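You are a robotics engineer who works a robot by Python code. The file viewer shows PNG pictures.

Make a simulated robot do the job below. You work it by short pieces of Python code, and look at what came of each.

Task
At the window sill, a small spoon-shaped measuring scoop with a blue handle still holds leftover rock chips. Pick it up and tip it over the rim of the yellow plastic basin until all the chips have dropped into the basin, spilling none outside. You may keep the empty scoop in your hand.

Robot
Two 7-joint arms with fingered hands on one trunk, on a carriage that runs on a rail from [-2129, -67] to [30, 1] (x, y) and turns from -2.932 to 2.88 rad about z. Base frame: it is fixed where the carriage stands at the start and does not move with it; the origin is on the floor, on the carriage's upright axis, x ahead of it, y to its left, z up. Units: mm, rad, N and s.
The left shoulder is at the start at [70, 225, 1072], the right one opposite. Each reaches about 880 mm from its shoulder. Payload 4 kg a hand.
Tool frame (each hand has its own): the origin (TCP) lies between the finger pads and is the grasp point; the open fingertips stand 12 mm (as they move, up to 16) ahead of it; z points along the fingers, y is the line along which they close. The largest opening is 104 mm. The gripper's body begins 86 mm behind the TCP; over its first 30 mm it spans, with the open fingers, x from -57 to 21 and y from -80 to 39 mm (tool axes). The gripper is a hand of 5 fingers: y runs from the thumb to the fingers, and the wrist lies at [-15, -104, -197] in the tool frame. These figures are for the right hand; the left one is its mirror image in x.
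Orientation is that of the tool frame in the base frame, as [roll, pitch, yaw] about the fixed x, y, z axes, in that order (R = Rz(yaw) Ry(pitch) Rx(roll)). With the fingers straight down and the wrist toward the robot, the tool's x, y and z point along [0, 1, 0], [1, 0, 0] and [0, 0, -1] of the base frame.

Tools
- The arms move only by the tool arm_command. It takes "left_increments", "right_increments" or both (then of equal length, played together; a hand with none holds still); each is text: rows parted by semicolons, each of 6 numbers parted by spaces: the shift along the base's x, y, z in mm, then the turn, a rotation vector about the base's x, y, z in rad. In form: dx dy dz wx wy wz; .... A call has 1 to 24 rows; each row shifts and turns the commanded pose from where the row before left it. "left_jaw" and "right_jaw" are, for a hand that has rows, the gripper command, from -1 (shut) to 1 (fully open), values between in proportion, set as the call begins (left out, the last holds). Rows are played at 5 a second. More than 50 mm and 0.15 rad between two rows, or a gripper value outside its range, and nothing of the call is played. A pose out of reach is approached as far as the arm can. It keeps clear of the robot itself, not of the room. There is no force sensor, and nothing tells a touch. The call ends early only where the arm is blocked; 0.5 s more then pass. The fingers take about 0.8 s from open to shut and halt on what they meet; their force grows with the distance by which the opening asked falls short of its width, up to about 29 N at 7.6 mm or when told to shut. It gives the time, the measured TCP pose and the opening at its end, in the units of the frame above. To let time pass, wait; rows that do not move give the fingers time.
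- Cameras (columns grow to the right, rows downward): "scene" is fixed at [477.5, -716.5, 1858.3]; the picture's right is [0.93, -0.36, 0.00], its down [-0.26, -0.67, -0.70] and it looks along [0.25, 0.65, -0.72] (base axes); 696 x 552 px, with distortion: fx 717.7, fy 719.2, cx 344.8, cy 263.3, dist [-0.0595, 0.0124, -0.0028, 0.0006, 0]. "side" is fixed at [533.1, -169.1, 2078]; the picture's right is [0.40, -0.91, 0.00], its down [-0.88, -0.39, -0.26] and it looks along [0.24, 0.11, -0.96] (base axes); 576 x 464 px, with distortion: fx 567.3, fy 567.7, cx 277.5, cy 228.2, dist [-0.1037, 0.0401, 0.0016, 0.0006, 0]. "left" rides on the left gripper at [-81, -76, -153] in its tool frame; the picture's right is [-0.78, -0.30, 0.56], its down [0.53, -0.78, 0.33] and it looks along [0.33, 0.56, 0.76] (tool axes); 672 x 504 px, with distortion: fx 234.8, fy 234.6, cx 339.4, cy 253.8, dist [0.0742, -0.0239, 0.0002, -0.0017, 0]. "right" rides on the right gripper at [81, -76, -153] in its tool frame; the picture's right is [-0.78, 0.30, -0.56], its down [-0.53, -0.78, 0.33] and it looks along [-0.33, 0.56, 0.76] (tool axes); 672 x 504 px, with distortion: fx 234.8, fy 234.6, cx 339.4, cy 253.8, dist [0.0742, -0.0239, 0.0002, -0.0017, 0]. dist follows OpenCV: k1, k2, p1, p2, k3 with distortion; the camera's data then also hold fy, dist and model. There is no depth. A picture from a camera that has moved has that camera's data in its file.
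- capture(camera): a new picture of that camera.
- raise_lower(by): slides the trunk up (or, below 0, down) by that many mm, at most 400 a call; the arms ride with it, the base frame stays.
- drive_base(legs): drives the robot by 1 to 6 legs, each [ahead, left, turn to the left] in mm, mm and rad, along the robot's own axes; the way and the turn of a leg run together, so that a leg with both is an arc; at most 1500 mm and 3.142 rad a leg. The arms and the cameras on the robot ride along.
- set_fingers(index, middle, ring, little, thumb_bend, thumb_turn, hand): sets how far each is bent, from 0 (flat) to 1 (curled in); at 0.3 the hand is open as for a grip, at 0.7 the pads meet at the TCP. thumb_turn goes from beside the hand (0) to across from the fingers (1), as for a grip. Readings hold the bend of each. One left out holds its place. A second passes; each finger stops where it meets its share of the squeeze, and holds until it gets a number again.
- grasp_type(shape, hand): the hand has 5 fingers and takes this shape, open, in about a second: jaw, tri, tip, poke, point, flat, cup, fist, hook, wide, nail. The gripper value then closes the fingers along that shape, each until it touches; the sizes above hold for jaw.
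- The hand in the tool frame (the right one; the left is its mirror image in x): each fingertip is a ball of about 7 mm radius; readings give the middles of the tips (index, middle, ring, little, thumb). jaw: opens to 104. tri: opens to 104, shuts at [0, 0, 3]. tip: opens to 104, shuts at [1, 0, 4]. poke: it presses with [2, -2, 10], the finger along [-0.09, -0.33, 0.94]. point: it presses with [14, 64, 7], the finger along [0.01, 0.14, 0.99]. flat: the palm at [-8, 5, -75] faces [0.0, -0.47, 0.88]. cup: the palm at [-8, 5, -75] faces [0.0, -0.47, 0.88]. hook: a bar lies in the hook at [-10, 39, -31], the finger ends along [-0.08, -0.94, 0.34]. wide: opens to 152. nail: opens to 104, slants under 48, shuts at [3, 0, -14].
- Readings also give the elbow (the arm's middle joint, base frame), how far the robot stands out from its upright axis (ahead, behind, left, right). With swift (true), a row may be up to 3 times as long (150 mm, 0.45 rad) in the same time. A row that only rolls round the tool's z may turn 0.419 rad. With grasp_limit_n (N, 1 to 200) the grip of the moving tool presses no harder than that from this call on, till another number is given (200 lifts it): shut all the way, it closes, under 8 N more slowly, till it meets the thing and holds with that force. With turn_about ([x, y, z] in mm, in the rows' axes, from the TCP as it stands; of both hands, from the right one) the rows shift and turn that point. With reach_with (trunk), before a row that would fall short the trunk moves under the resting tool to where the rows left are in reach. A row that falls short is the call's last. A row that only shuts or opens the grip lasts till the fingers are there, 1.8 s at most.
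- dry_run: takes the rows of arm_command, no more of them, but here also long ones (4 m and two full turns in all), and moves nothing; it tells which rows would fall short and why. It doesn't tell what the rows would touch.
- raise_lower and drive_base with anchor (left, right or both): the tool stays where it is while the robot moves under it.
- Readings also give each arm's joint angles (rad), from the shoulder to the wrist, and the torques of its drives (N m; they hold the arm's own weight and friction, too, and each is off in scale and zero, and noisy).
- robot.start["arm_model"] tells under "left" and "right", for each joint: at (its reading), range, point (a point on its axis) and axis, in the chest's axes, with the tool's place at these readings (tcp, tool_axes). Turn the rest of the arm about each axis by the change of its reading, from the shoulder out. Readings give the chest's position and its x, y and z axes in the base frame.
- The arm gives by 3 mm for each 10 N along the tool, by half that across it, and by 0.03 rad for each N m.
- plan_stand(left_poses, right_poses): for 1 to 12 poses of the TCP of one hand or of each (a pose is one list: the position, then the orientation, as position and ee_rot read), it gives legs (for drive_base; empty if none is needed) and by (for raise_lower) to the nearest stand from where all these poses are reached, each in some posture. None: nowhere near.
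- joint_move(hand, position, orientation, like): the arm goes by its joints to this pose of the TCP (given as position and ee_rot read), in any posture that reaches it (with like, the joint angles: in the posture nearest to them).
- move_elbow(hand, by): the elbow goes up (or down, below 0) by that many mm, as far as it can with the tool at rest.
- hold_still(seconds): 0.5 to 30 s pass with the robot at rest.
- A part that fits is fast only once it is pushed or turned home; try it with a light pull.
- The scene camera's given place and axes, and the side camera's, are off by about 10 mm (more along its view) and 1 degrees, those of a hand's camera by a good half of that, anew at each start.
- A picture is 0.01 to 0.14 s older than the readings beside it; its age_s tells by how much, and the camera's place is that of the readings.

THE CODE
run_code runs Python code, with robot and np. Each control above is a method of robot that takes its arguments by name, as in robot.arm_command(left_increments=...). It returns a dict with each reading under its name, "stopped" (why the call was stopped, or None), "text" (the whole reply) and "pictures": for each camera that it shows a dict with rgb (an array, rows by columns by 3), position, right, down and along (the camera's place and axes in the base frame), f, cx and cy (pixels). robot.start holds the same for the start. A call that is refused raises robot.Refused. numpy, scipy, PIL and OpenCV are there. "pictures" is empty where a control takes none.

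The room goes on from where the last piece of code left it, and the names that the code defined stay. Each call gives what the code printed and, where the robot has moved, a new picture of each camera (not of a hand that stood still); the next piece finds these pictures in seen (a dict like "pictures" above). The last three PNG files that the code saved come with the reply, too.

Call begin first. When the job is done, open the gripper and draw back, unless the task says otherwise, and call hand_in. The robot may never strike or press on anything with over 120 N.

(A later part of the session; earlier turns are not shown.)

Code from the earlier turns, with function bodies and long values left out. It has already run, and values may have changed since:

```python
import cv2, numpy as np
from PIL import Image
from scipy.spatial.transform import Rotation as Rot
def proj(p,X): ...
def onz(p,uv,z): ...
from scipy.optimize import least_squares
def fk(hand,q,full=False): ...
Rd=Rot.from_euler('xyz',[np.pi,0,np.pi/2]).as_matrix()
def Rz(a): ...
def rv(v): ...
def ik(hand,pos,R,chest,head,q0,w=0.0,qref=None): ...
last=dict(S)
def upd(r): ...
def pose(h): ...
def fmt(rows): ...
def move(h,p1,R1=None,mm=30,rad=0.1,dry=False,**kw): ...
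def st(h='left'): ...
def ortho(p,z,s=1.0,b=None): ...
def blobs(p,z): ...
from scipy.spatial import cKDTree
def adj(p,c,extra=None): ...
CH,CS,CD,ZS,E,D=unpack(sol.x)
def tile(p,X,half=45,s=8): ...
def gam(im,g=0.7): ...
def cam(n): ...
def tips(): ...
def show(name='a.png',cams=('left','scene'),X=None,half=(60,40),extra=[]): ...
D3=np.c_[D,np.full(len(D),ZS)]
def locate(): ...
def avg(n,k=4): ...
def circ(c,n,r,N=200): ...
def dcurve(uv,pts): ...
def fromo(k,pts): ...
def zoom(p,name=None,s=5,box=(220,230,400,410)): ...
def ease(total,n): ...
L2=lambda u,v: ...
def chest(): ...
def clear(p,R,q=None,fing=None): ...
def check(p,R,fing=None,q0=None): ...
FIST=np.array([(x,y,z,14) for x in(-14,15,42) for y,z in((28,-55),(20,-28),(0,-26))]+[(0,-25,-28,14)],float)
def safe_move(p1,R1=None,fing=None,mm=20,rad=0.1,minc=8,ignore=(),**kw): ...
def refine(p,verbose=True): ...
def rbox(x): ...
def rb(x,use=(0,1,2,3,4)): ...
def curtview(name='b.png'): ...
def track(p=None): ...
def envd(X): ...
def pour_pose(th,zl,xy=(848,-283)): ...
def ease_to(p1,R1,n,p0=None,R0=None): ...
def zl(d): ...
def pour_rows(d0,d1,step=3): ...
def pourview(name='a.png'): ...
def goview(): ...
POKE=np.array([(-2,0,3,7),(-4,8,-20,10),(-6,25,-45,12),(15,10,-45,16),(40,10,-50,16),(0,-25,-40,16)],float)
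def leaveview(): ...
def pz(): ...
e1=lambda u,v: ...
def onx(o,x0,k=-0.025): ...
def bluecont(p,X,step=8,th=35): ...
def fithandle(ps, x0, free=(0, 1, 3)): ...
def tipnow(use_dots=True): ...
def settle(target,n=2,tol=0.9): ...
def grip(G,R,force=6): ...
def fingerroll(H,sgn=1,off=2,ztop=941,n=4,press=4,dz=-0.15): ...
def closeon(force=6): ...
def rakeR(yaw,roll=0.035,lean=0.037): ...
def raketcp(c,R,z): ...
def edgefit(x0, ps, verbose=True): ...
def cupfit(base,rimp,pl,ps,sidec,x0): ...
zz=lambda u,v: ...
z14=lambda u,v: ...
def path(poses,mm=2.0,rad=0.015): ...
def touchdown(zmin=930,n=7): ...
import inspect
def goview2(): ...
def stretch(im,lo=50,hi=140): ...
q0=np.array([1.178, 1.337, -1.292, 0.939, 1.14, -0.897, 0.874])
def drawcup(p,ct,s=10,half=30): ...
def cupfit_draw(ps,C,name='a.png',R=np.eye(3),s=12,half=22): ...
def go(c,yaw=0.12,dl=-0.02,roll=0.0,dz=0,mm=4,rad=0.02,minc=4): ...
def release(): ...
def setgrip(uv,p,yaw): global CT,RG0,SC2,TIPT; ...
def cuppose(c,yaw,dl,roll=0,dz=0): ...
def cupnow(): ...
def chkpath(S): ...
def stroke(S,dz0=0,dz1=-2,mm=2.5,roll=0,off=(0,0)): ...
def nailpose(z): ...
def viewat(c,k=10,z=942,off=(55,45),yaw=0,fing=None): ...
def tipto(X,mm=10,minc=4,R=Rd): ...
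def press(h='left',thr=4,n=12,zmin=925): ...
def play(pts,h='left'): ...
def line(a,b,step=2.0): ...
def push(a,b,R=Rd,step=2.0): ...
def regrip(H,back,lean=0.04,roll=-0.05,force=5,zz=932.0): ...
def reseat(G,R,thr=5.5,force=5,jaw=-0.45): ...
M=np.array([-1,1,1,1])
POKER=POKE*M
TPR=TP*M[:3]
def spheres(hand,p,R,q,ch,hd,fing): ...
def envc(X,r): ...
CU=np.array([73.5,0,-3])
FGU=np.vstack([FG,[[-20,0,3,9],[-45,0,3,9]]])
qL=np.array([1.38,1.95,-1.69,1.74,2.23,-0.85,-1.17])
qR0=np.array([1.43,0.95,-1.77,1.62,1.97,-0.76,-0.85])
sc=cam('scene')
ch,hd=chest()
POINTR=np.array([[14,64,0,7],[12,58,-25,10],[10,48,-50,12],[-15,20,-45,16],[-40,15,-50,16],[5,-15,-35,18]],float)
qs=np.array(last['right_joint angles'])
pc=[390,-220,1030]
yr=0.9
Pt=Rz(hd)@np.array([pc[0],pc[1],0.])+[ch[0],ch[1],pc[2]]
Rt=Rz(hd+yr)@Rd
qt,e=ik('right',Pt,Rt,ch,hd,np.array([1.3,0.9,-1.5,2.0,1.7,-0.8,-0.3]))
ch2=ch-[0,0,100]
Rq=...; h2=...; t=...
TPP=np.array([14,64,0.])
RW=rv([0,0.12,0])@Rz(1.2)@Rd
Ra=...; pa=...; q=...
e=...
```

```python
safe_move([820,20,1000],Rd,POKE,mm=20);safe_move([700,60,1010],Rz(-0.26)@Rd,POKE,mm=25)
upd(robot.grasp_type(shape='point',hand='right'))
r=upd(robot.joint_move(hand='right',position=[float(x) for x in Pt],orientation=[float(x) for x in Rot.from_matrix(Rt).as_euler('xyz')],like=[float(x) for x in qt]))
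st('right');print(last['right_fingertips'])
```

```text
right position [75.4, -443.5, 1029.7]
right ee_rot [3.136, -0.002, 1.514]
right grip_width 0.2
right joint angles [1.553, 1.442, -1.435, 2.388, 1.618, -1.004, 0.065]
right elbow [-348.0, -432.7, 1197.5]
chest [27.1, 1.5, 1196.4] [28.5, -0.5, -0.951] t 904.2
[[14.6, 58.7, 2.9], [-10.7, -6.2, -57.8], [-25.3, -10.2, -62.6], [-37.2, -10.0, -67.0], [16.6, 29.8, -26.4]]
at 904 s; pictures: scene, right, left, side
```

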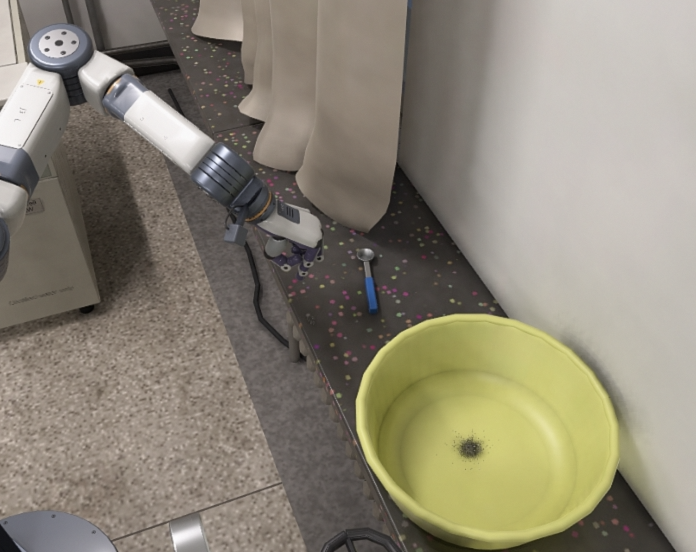

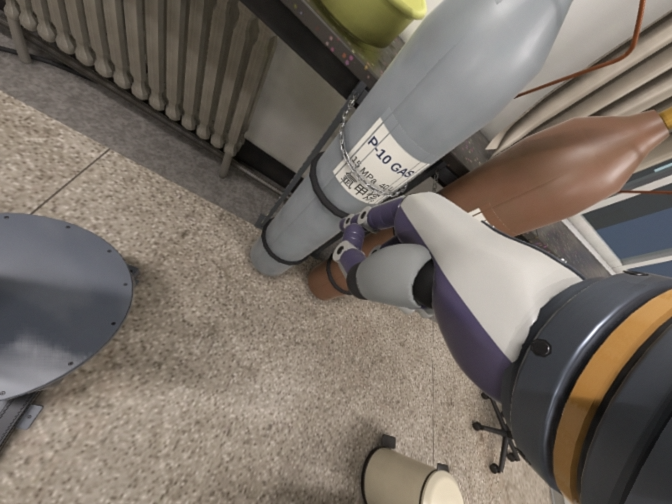

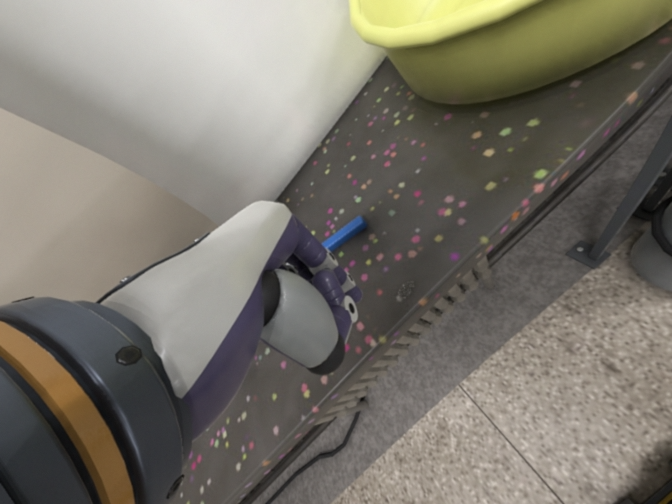

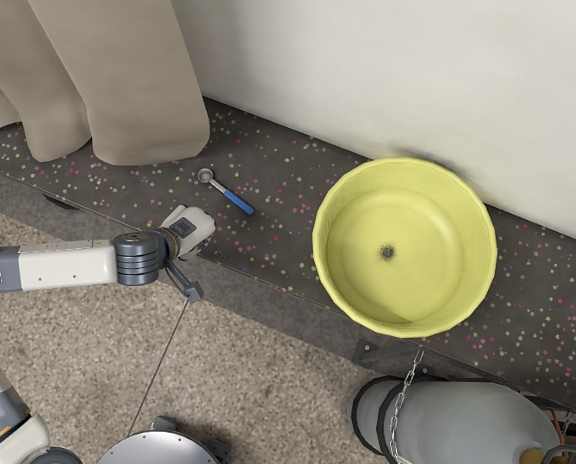

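```python
POINTR=np.array([[14.6,60,3,7],[13,56,-25,10],[10,48,-50,12],[-15,15,-45,16],[-40,10,-50,16],[17,30,-26,9],[14,2,-28,14]],float)
upd(robot.raise_lower(by=-105,anchor='left'));st('left');st('right')
upd(robot.drive_base(legs=[[0,0,0.45]],anchor='left'));st('left');st('right')
def rcheck(fing=POINTR):
    ch,hd=chest();p,R=pose('right');X,r,pts=spheres('right',p,R,np.array(last['right_joint angles']),ch,hd,fing);return envc(X,r)
print(rcheck())
```

```text
left position [701.3, 62.6, 1010.5]
left ee_rot [-3.141, 0.003, 1.305]
left grip_width 0.1
left joint angles [1.073, 2.122, -0.925, 2.068, 1.445, -1.157, 0.808]
left elbow [413.2, 361.5, 1181.5]
chest [27.3, 1.0, 1093.8] [28.5, -0.5, -0.951] t 906.3
right position [76.4, -444.3, 925.7]
right ee_rot [3.139, 0.001, 1.516]
right grip_width 0.2
right joint angles [1.518, 1.438, -1.401, 2.388, 1.613, -1.007, 0.066]
right elbow [-348.8, -433.2, 1088.6]
chest [27.3, 1.0, 1093.8] [28.5, -0.5, -0.951] t 906.3
left position [702.6, 63.0, 1009.3]
left ee_rot [-3.134, 0.002, 1.314]
left grip_width 0.1
left joint angles [1.134, 1.075, -0.639, 1.855, 1.019, -1.696, 0.733]
left elbow [481.9, 345.0, 1033.9]
chest [27.3, 0.9, 1093.8] [29.4, -0.4, -0.5] t 910.5
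right position [266.2, -378.2, 927.2]
right ee_rot [3.137, 0.0, 1.968]
right grip_width 0.2
right joint angles [1.518, 1.438, -1.403, 2.389, 1.611, -1.005, 0.066]
right elbow [-122.5, -553.8, 1095.2]
chest [27.3, 0.9, 1093.8] [29.4, -0.4, -0.5] t 910.5
{'sill': 367, 'wall': 718, 'curt': 746, 'basin': 374, 'cyl': 151, 'reg': 175}
at 911 s; pictures: scene, right, side
```

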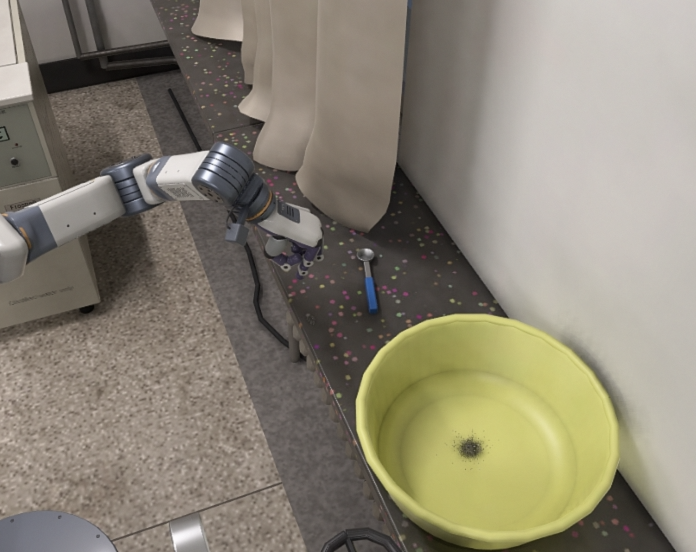

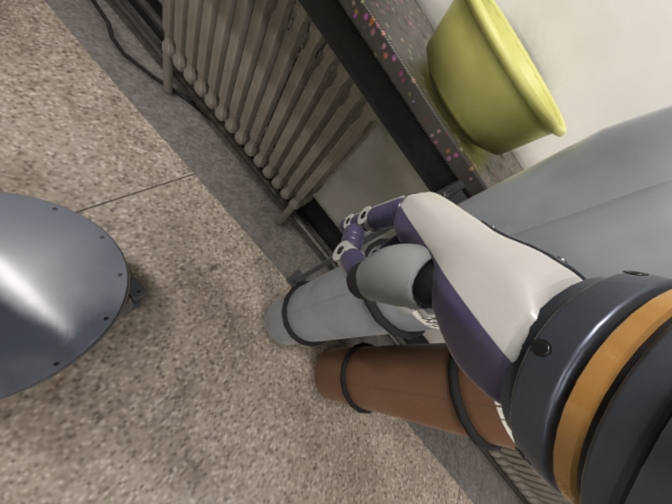

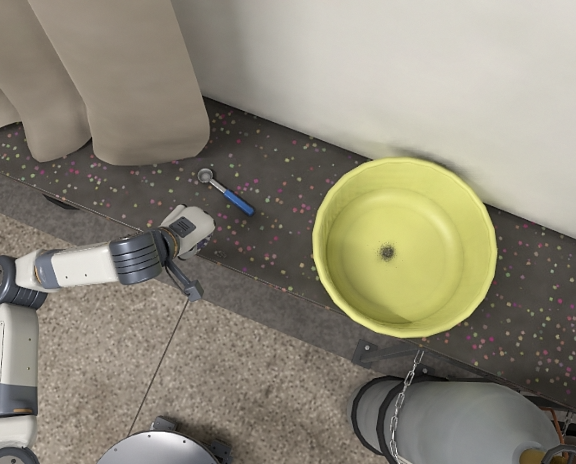

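```python
upd(robot.move_elbow(hand='left',by=110));print(last['left_elbow'],last['left_joint angles'])
upd(robot.drive_base(legs=[[0,0,0.4]],anchor='left'));st('left');st('right');print(rcheck())
```

```text
[457.0, 380.7, 1142.4] [1.972, 1.227, -1.702, 1.854, 1.283, -1.354, 0.885]
left position [701.3, 66.7, 1010.2]
left ee_rot [-3.132, 0.002, 1.318]
left grip_width 0.1
left joint angles [1.848, 0.592, -1.649, 1.496, 1.346, -1.206, 0.813]
left elbow [418.0, 363.8, 1174.2]
chest [28.8, 0.3, 1095.2] [24.8, 1.7, -0.097] t 916.2
right position [396.2, -255.3, 925.8]
right ee_rot [3.137, 0.0, 2.373]
right grip_width 0.2
right joint angles [1.489, 1.438, -1.377, 2.389, 1.606, -1.007, 0.066]
right elbow [107.1, -571.3, 1092.9]
chest [28.8, 0.3, 1095.2] [24.8, 1.7, -0.097] t 916.2
{'sill': 243, 'wall': 579, 'curt': 568, 'basin': 227, 'cyl': 122, 'reg': 116}
at 916 s; pictures: scene, right, side
```

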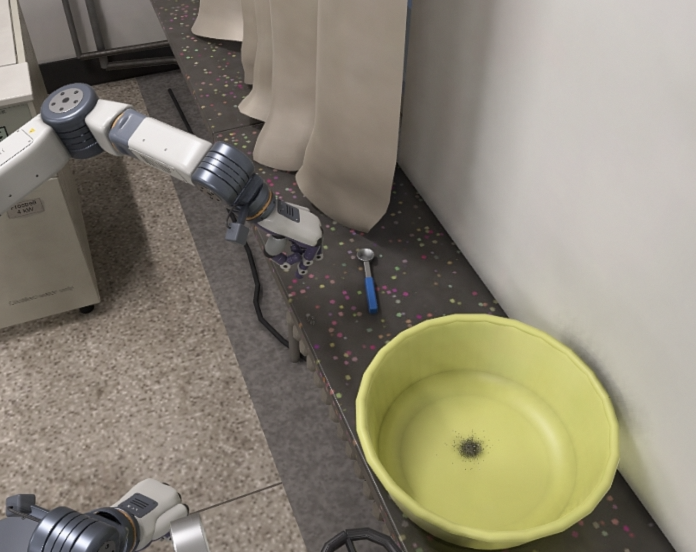

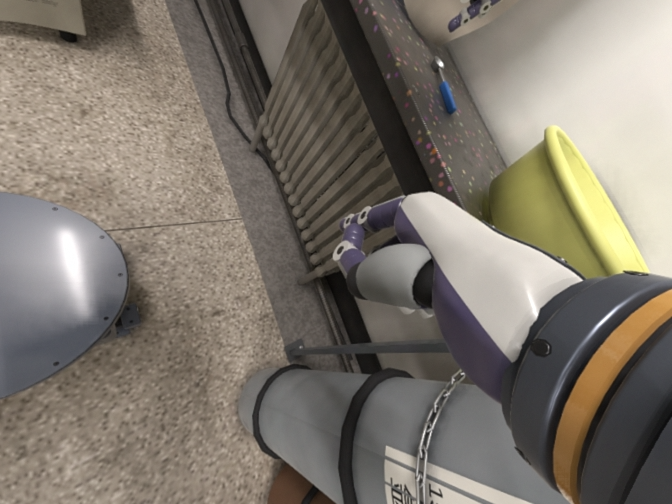

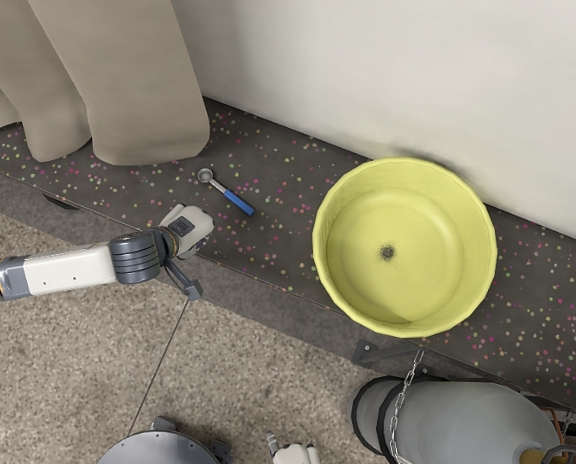

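```python
locate()
FING={'left':POKE,'right':POINTR}
def bothcheck(h,p,R,q):
    ch,hd=chest();o='right' if h=='left' else 'left'
    X,r,pts=spheres(h,p,R,q,ch,hd,FING[h]);po,Ro=pose(o);Xo,ro,_=spheres(o,po,Ro,np.array(last[o+'_joint angles']),ch,hd,FING[o])
    c=envc(X,r);c['LR']=round(float((np.linalg.norm(X[:,None]-Xo[None],axis=2)-r[:,None]-ro[None]).min()));return c
def smove(h,p1,R1=None,mm=20,rad=0.08,minc=8,ignore=(),dry=False,**kw):
    p0,R0=pose(h);R1=R0 if R1 is None else R1;p1=np.array(p1,float);ch,hd=chest()
    w=Rot.from_matrix(R1@R0.T).as_rotvec();n=max(2,int(max(np.linalg.norm(p1-p0)/20,np.linalg.norm(w)/.12))+1)
    q=np.array(last[h+'_joint angles']);worst={};em=0
    for s in np.linspace(0,1,n+1)[1:]:
        p=p0+(p1-p0)*s;R=rv(w*s)@R0;q,e=ik(h,p,R,ch,hd,q);em=max(em,e)
        for k,v in bothcheck(h,p,R,q).items(): worst[k]=min(worst.get(k,1e9),v)
    if dry: print(worst,round(em,1),q.round(2));return
    if em>2 or min(v for k,v in worst.items() if k not in ignore)<minc or worst['curt']<15: raise RuntimeError('unsafe %s ik %s'%(worst,em))
    return move(h,p1,R1,mm=mm,rad=rad,**kw)
RW=rv([0,0.12,0])@Rz(1.1)@Rd;TPP=np.array([14.6,59,3.])
smove('left',[720,130,1010],Rz(-0.26)@Rd)
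for P_ in ([440,-215,925],[490,-180,935],[540,-150,950],[590,-120,965]):
    smove('right',P_,RW,mm=12,rad=0.05,minc=35);print(last['right_position'],last['right_elbow'],last['chest_position'] if 'chest_position' in last else chest()[0],rcheck())
```

```text
n 58 rms 0.09 tcp by dots [ 701.5726   66.0532 1010.8386] reading [ 701.3   66.7 1010.2] drot [-0.0015  0.0015 -0.0009]
[438.8, -213.8, 924.1] [205.2, -542.2, 1083.4] [  28.7    0.2 1095.2] {'sill': 191, 'wall': 524, 'curt': 512, 'basin': 184, 'cyl': 83, 'reg': 100}
[489.2, -180.5, 936.5] [264.8, -510.7, 1087.9] [  29.4    1.9 1097.6] {'sill': 150, 'wall': 473, 'curt': 452, 'basin': 139, 'cyl': 69, 'reg': 92}
[541.0, -151.5, 949.9] [310.9, -477.7, 1094.1] [  29.4    1.9 1097.5] {'sill': 111, 'wall': 420, 'curt': 393, 'basin': 98, 'cyl': 56, 'reg': 88}
[590.8, -121.9, 963.1] [350.7, -434.8, 1098.4] [  29.1    1.7 1097.5] {'sill': 86, 'wall': 369, 'curt': 334, 'basin': 70, 'cyl': 50, 'reg': 78}
at 924 s; pictures: scene, right, left, side
```

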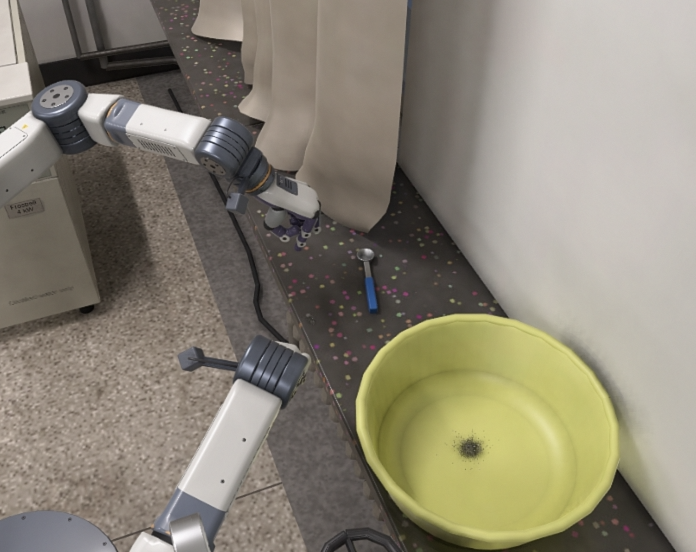

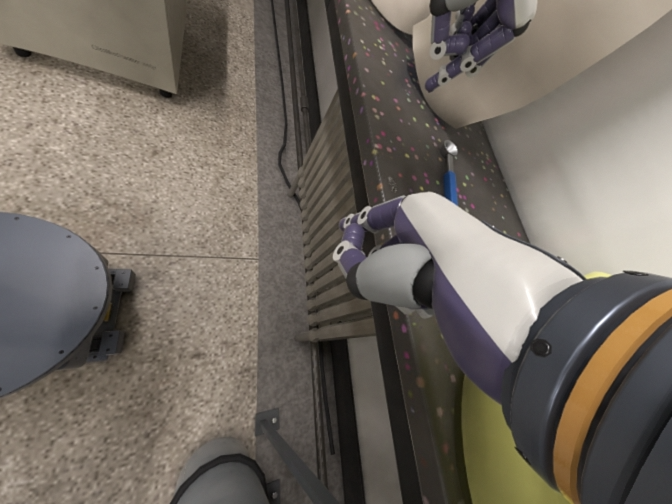

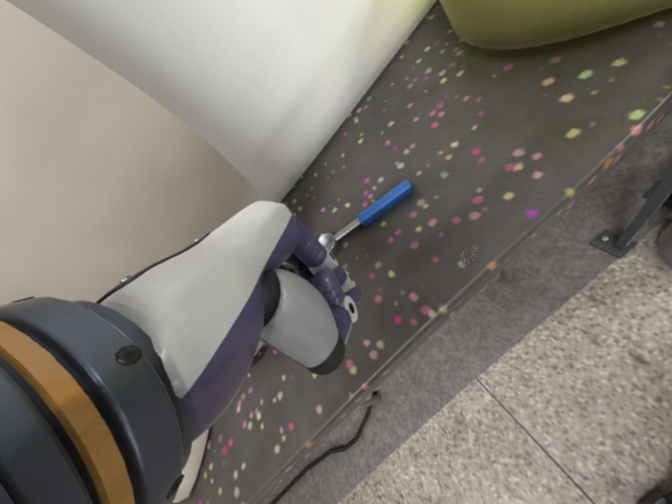

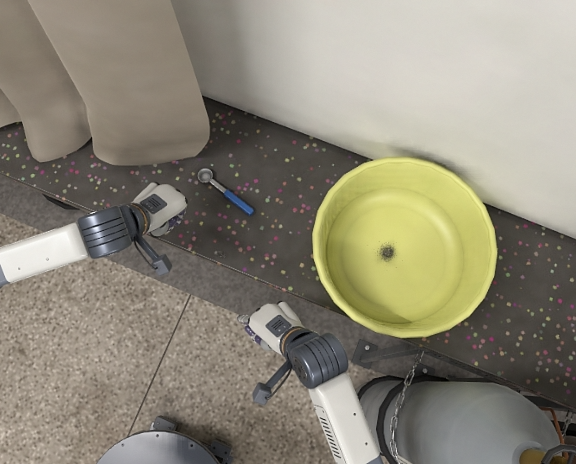

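```python
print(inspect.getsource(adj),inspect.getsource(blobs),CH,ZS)
def rtip(X,R=None,**kw):
    R=RW if R is None else R
    return smove('right',np.array(X,float)-R@TPP,R,**kw)
def rtipnow():
    p,R=pose('right');return p+R@np.array(last['right_fingertips'][0])
smove('left',[680,190,1010],Rz(-0.26)@Rd)
rtip([680,0,965],mm=15,minc=20);rtip([732,37,950],mm=12,minc=15)
st('right');print(rtipnow(),last['right_fingertips'],rcheck())
pR=avg('right',6)
Image.fromarray(gam(ortho(pR,920.5,4,(650,850,-80,180)))).save('a.png')
```

```text
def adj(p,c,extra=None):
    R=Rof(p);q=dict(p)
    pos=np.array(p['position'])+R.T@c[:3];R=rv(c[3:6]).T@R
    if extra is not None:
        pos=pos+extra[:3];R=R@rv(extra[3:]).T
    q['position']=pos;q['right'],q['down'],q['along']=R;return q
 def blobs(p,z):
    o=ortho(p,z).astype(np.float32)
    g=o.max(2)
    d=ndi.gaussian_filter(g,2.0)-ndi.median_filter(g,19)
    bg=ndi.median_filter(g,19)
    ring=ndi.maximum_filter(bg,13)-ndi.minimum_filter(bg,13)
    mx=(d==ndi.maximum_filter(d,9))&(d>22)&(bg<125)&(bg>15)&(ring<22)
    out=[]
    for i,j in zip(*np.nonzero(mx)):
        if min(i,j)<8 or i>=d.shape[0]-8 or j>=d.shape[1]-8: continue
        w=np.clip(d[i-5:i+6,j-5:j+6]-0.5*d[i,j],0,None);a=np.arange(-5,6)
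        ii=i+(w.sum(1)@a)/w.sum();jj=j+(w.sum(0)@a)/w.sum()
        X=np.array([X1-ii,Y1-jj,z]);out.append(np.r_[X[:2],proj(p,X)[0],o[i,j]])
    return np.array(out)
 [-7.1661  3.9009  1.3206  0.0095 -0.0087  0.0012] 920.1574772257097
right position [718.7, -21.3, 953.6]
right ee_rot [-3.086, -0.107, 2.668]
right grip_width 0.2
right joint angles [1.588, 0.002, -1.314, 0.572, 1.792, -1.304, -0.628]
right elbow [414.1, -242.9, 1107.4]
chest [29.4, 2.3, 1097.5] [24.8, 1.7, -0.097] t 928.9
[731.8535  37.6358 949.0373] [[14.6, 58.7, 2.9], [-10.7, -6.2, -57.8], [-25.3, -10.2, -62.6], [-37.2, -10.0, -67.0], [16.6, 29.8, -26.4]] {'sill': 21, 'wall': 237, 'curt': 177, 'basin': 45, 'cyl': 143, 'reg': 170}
at 929 s; pictures: scene, right, left, side, a.png
```

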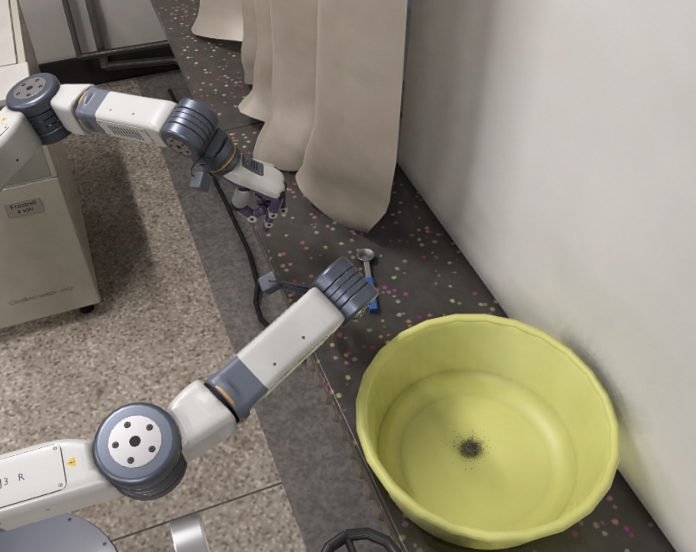

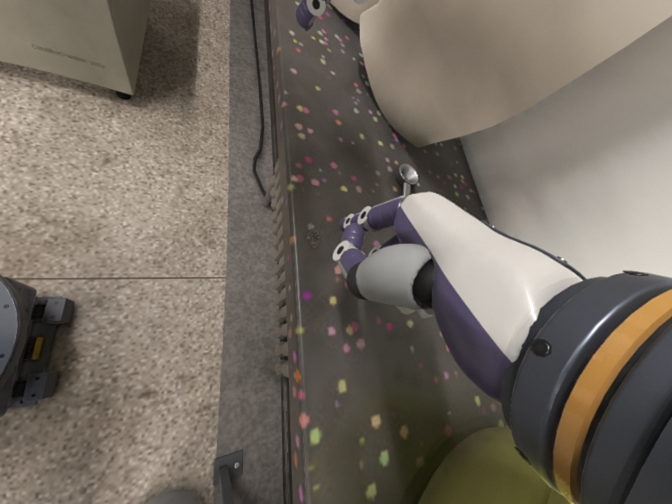

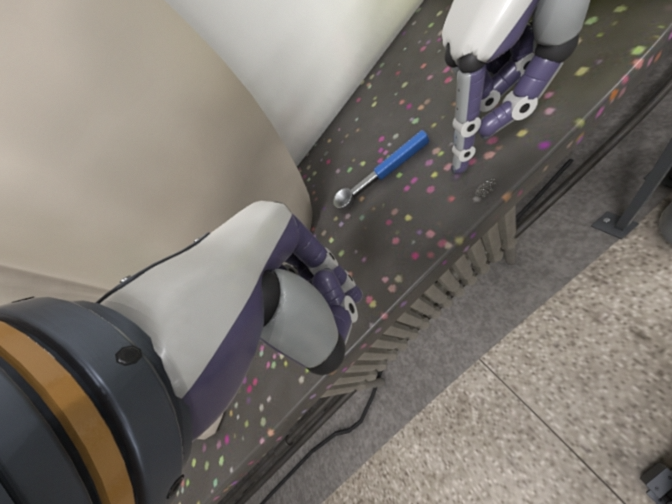

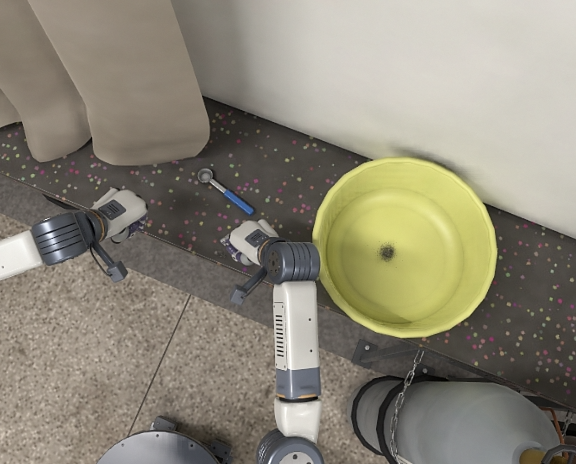

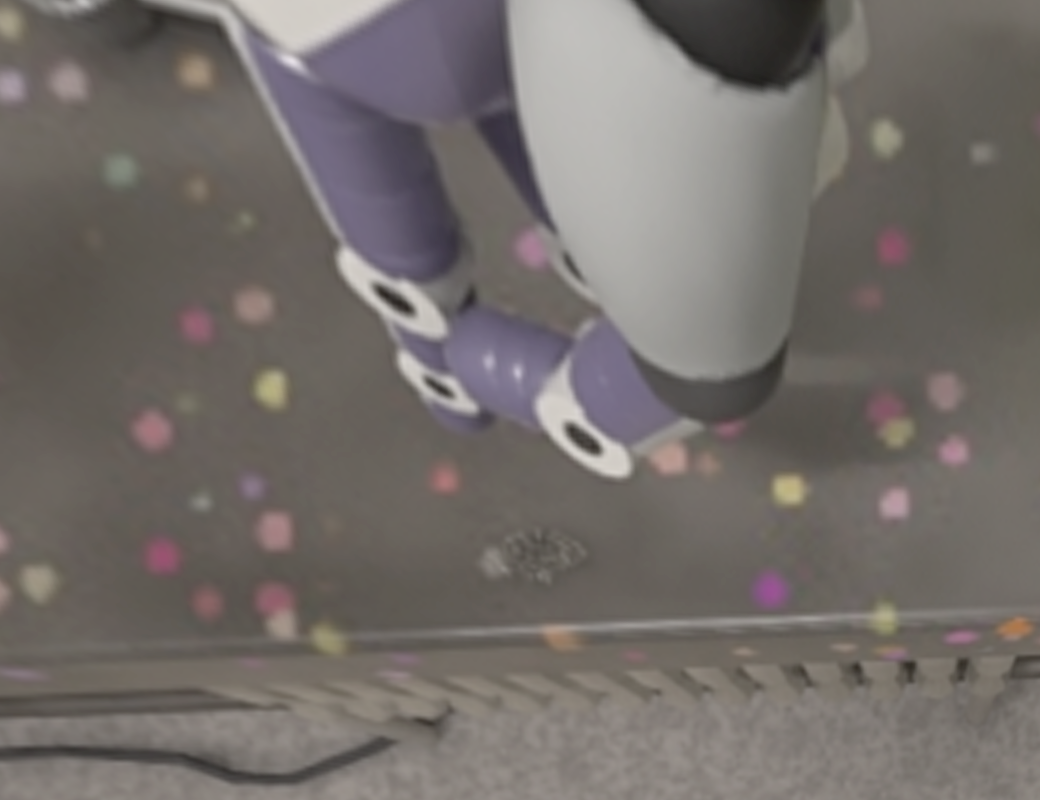

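```python
def matchdots(p,shift=(0,0),gate=4):
    B=blobs(p,ZS);d,i=cKDTree(D).query(B[:,:2]+shift);m=d<gate;return D3[i[m]],B[m,2:4]
raws=[pR]
rtip([700,0,975],mm=12,minc=15);raws.append(avg('right',4))
rtip([690,60,960],rv([0,0.05,0])@Rz(0.8)@Rd,mm=12,minc=15);raws.append(avg('right',4))
print([(matchdots(pR,(a,b))[0].shape[0],a,b) for a in(-3,-1.5,0) for b in(-11,-9,-7)])
XX,uv=matchdots(pR,(-1.5,-9.5),4.5)
CR=least_squares(lambda c:np.r_[(proj(adj(pR,c),XX)-uv).ravel(),c[:3]*.05,c[3:]*30],np.zeros(6),loss='soft_l1',f_scale=.5,x_scale=[1,1,1,.004,.004,.004]).x
for it in range(3):
    Ms=[matchdots(adj(p,CR),gate=3.5) for p in raws]
    s=least_squares(lambda c:np.concatenate([(proj(adj(p,c),X_)-u).ravel() for p,(X_,u) in zip(raws,Ms)]),CR,loss='soft_l1',f_scale=.5,x_scale=[1,1,1,.004,.004,.004]);CR=s.x
    print([len(m[0]) for m in Ms],np.std(s.fun).round(2),CR)
def cam(n):
    p=robot.capture(camera=n)['pictures'][n]
    return adj(p,{'left':CH,'scene':CS,'side':CD,'right':CR}[n])
for p in raws: refine(adj(p,CR))
def facev(p,x,s=4,y0=-80,y1=180,z0=720,z1=950):
    YY,ZZ=np.meshgrid(np.arange(y1,y0,-1/s),np.arange(z1,z0,-1/s));G=np.stack([x-0.03*YY,YY,ZZ],-1).reshape(-1,3)
    uv=proj(p,G).reshape(YY.shape+(2,)).astype(np.float32);return gam(cv2.remap(p['rgb'],uv[...,0],uv[...,1],cv2.INTER_CUBIC))
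Image.fromarray(np.hstack([facev(refine(adj(raws[1],CR)),691.5,3),facev(refine(adj(raws[2],CR)),691.5,3)])).save('a.png')
```

```text
[(14, -3, -11), (19, -3, -9), (12, -3, -7), (32, -1.5, -11), (27, -1.5, -9), (21, -1.5, -7), (32, 0, -11), (32, 0, -9), (26, 0, -7)]
[32, 29, 29] 0.32 [-1.0774  5.1125 -5.5839 -0.0139  0.0057  0.0072]
[32, 29, 29] 0.33 [-1.0846  5.1053 -5.5739 -0.0139  0.0057  0.0071]
[32, 29, 29] 0.33 [-1.0857  5.1066 -5.5734 -0.0139  0.0057  0.0071]
refine 32 0.12 [ 0.4425 -0.0793 -0.3211  0.0014  0.0004  0.0011]
refine 29 0.12 [ 0.2556 -1.1675 -0.1503  0.0017  0.0007  0.0012]
refine 29 0.34 [-0.9173 -1.069   0.3494  0.0018 -0.0005  0.0006]
refine 29 0.12 [ 0.2556 -1.1675 -0.1503  0.0017  0.0007  0.0012]
refine 29 0.34 [-0.9173 -1.069   0.3494  0.0018 -0.0005  0.0006]
at 932 s; pictures: scene, right, side, a.png
```

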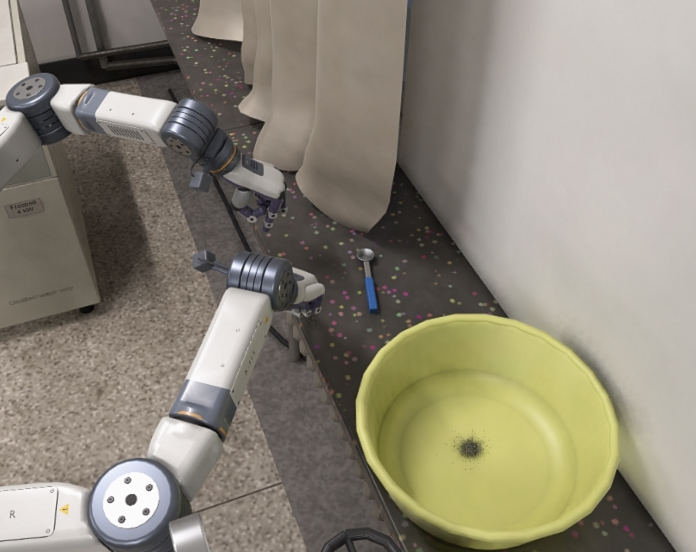

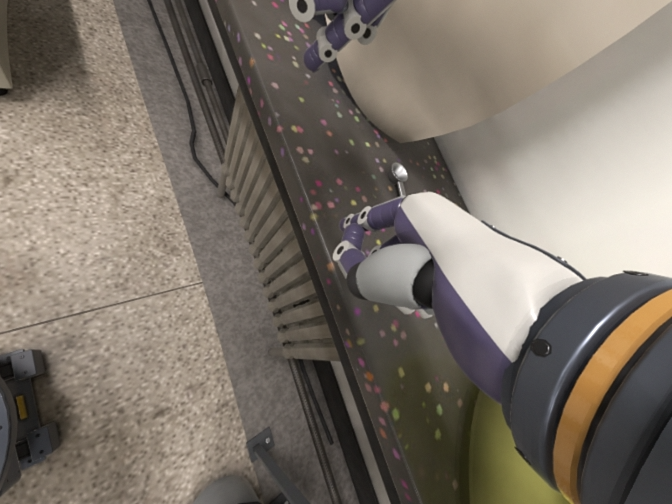

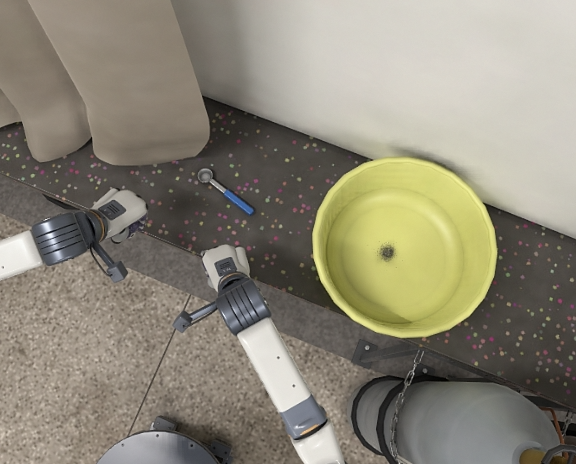

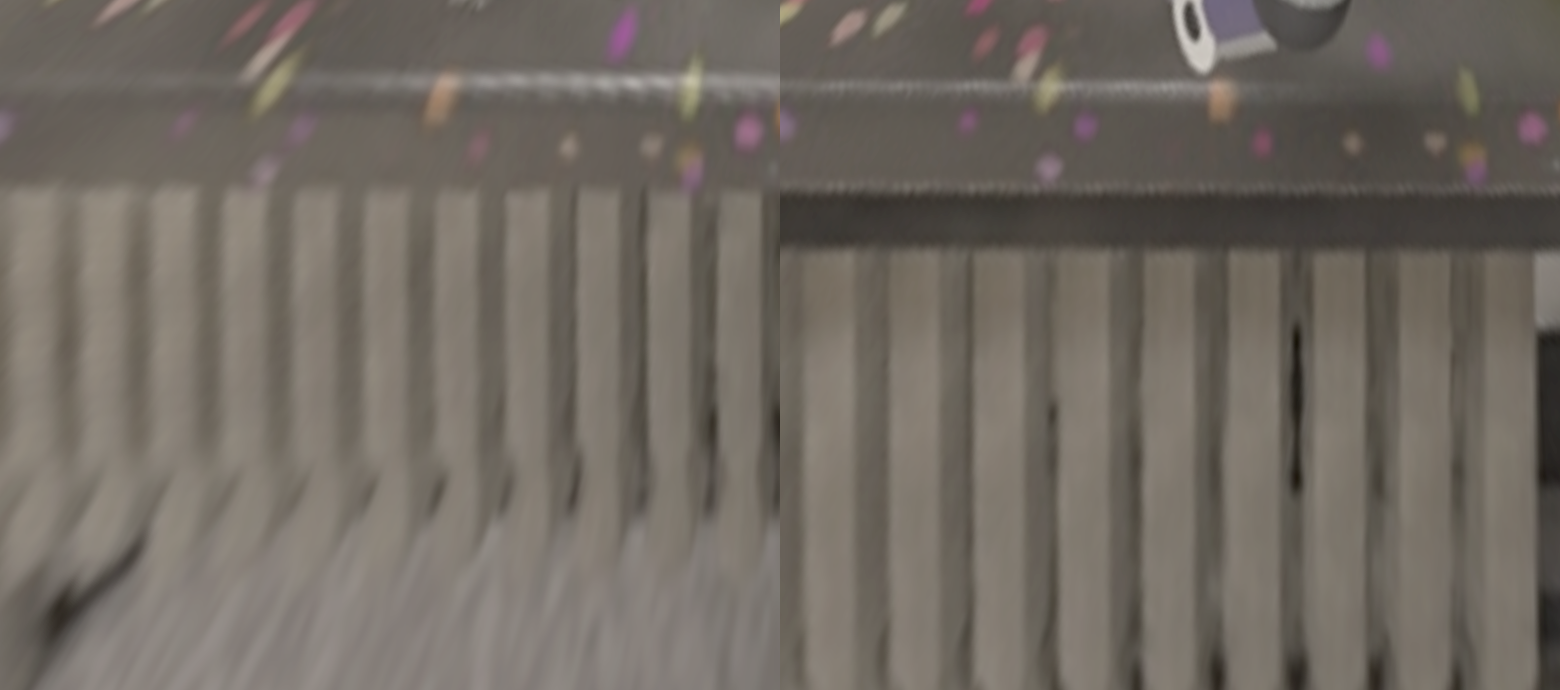

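```python
smove('left',[660,230,1010],Rz(-0.26)@Rd)
rtip([712,78,950],mm=10,minc=10);rtip([712,78,933],mm=5,ignore=('sill',))
pL=refine(avg('left',3));pR=refine(avg('right',3));t=rtipnow();print(t)
ims=[]
for p in (pL,pR):
    im,(x0,y0,s)=tile(p,t,25,14);im=gam(im).copy();u,v=(proj(p,t)[0]-[x0,y0])*s+(s-1)/2;rad=7*p['f']/((t-p['position'])@p['along'])*s
    cv2.circle(im,(int(u),int(v)),int(rad),(255,255,0),1);ims.append(im)
Image.fromarray(np.hstack(ims)).save('a.png')
T00=np.array(last['right_joint torques'])
press('right',thr=3.0)
for k in range(12):
    upd(robot.arm_command(right_increments=fmt([np.r_[-1,0,0,0,0,0]]*2)));print(rtipnow().round(1),(last['right_joint torques']-T00).round(1),last['right_fingertips'][0])
upd(robot.arm_command(right_increments=fmt([np.r_[0,0,4,0,0,0]]*5)))
```

```text
refine 52 0.08 [ 0.2357  0.393   0.0108 -0.0007 -0.0003  0.0006]
refine 28 0.16 [ 1.2009 -2.0187 -1.3125  0.0035 -0.0008  0.0037]
[712.6299  73.8817 931.6918]
[711.6  74.2 929.7] [-0.1  0.1 -0.   0.1 -0.   0.  -0. ]
[711.5  74.3 929. ] [ 1.1 -0.6  0.4 -0.8  0.1 -0.2 -0. ]
[712.3  73.9 927.5] [ 0.   0.   0.1  0.  -0.   0.  -0. ]
[712.8  74.7 927.3] [ 0.2 -0.5  0.1 -0.7 -0.   0.  -0. ]
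[711.2  74.3 926.5] [-0.1 -0.3  0.2 -0.2  0.  -0.  -0. ]
[712.4  79.7 926.7] [ 0.4 -0.7  0.4 -0.7  0.1 -0.1 -0. ]
[713.2  78.7 927.1] [-0.2 -0.6  0.4 -0.8  0.  -0.  -0. ]
[714.7  78.2 926.2] [ 0.7 -0.6  0.4 -0.7  0.  -0.2 -0.1]
[714.5  78.3 926.1] [-1.1 -0.1 -0.3 -0.  -0.2 -0.2 -0. ]
[714.6  78.8 926.1] [-2.1 -0.6 -0.8 -0.3 -0.2 -0.2 -0.1]
[714.2  78.8 926.3] [-3.5 -0.5 -1.6 -0.3 -0.3 -0.3 -0. ]
[713.8  79.4 925.1] [-2.2 -0.4 -1.7 -0.3 -0.2 -0.7 -0. ] [13.3, 63.8, -0.7]
[714.1  79.5 926.3] [-3.1 -0.8 -1.5 -0.1 -0.1 -0.9 -0.1] [13.8, 62.8, 0.2]
[708.9  78.6 925.4] [-3.1 -0.3 -1.4 -0.1 -0.2 -0.8 -0. ] [14.3, 62.1, 0.5]
[708.   78.4 925.1] [-3.3 -0.2 -1.6 -0.2 -0.2 -0.9 -0.1] [14.5, 63.4, 0.5]
[704.9  76.2 925.2] [-2.8 -0.1 -1.3 -0.4 -0.2 -0.8 -0. ] [14.1, 61.4, 0.4]
[704.6  77.9 924.6] [-3.9 -0.4 -1.5  0.1 -0.2 -0.9 -0.1] [12.7, 63.1, 0.0]
[704.6  77.6 925.4] [-4.9 -0.7 -1.9  0.5 -0.1 -1.1 -0.1] [12.7, 63.1, 0.0]
[700.7  79.  924.9] [-3.9 -0.6 -1.4 -0.4 -0.1 -1.2 -0.1] [14.2, 62.1, 0.8]
[698.1  78.3 925.8] [-3.5 -0.3 -1.  -0.3 -0.2 -1.  -0.1] [13.3, 62.4, 0.2]
[695.3  77.  925.5] [-2.3 -0.5 -0.7 -1.  -0.2 -1.  -0.1] [13.3, 62.4, 0.2]
[694.4  77.  926.4] [-2.8 -0.1 -0.7 -0.5 -0.2 -0.8 -0. ] [13.9, 62.5, -0.1]
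[691.4  78.2 926.7] [-2.5 -0.3 -0.3 -0.1 -0.2 -0.7 -0. ] [13.9, 62.5, -0.1]
at 954 s; pictures: scene, right, left, side, a.png
```

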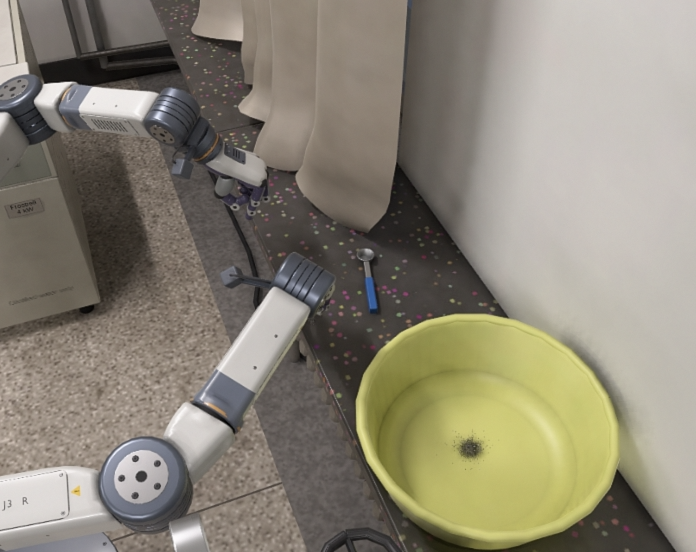

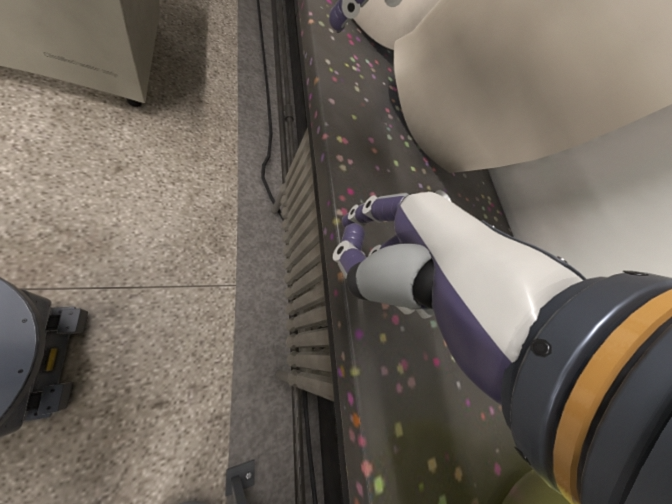

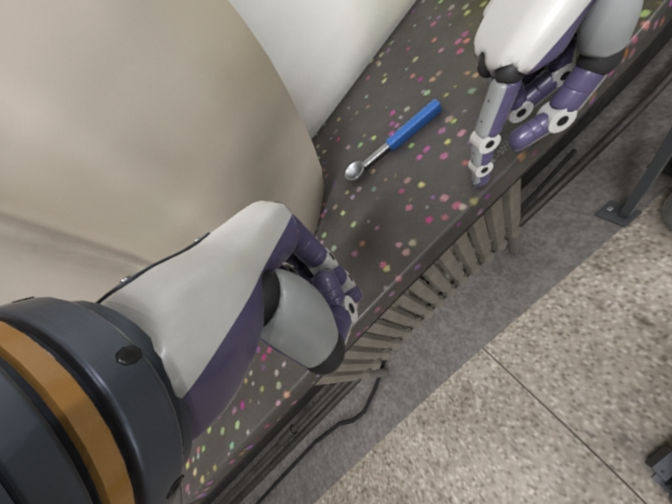

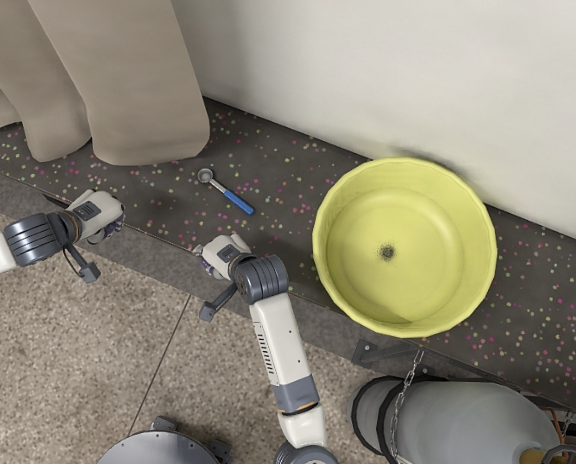

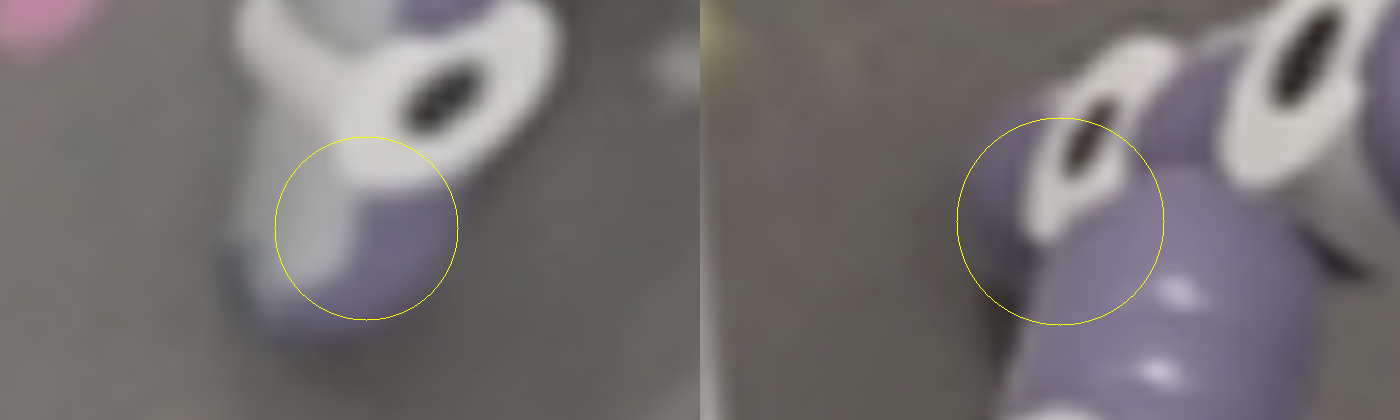

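```python
print(last['right_fingertips'],rtipnow())
rtip([660,-10,975],mm=12,minc=10);rtip([625,-60,975],mm=12,minc=20)
smove('left',[760,110,1000],Rz(-0.26)@Rd)
ps=[refine(avg('left',4)),avg('scene',4),refine(avg('right',4))]
HU=fithandle(ps[:2],[825.5,48.5,928.3,-0.26,74.8,14.6,13.2,0.06,0,3.3],free=(0,1,3));HU=fithandle(ps[:2],HU,free=(0,1,2,3,7))
ax=Rz(HU[3])@np.array([0,1,0.]);G=np.r_[HU[:2],932]+17*ax;print(G);smove('left',G+[0,0,40],rakeR(HU[3],-0.02,0.03),dry=True)
```

```text
[[14.0, 63.3, -0.7], [-10.7, -6.2, -57.8], [-25.3, -10.2, -62.6], [-37.2, -10.0, -67.0], [16.6, 29.8, -26.4]] [691.4379  77.8791 942.9848]
refine 71 0.11 [ 1.3056 -0.3244  0.7433 -0.001   0.0024  0.0002]
refine 32 0.08 [ 0.8044 -0.3587 -0.1695  0.0024 -0.0004  0.0002]
handle [825.173  48.842 928.3    -0.224  74.8    14.6    13.2     0.06    0.      3.3  ] mad 0.22
handle [825.276  49.237 928.281  -0.298  74.8    14.6    13.2    -0.061   0.      3.3  ] mad 0.17
[830.2727  65.4864 932.    ]
{'sill': 41, 'wall': 143, 'curt': 29, 'basin': 144, 'cyl': 418, 'reg': 489, 'LR': 112} 0.0 [ 1.7   0.3  -1.58  0.79  1.4  -1.05  0.33]
at 959 s; pictures: scene, right, left, side
```

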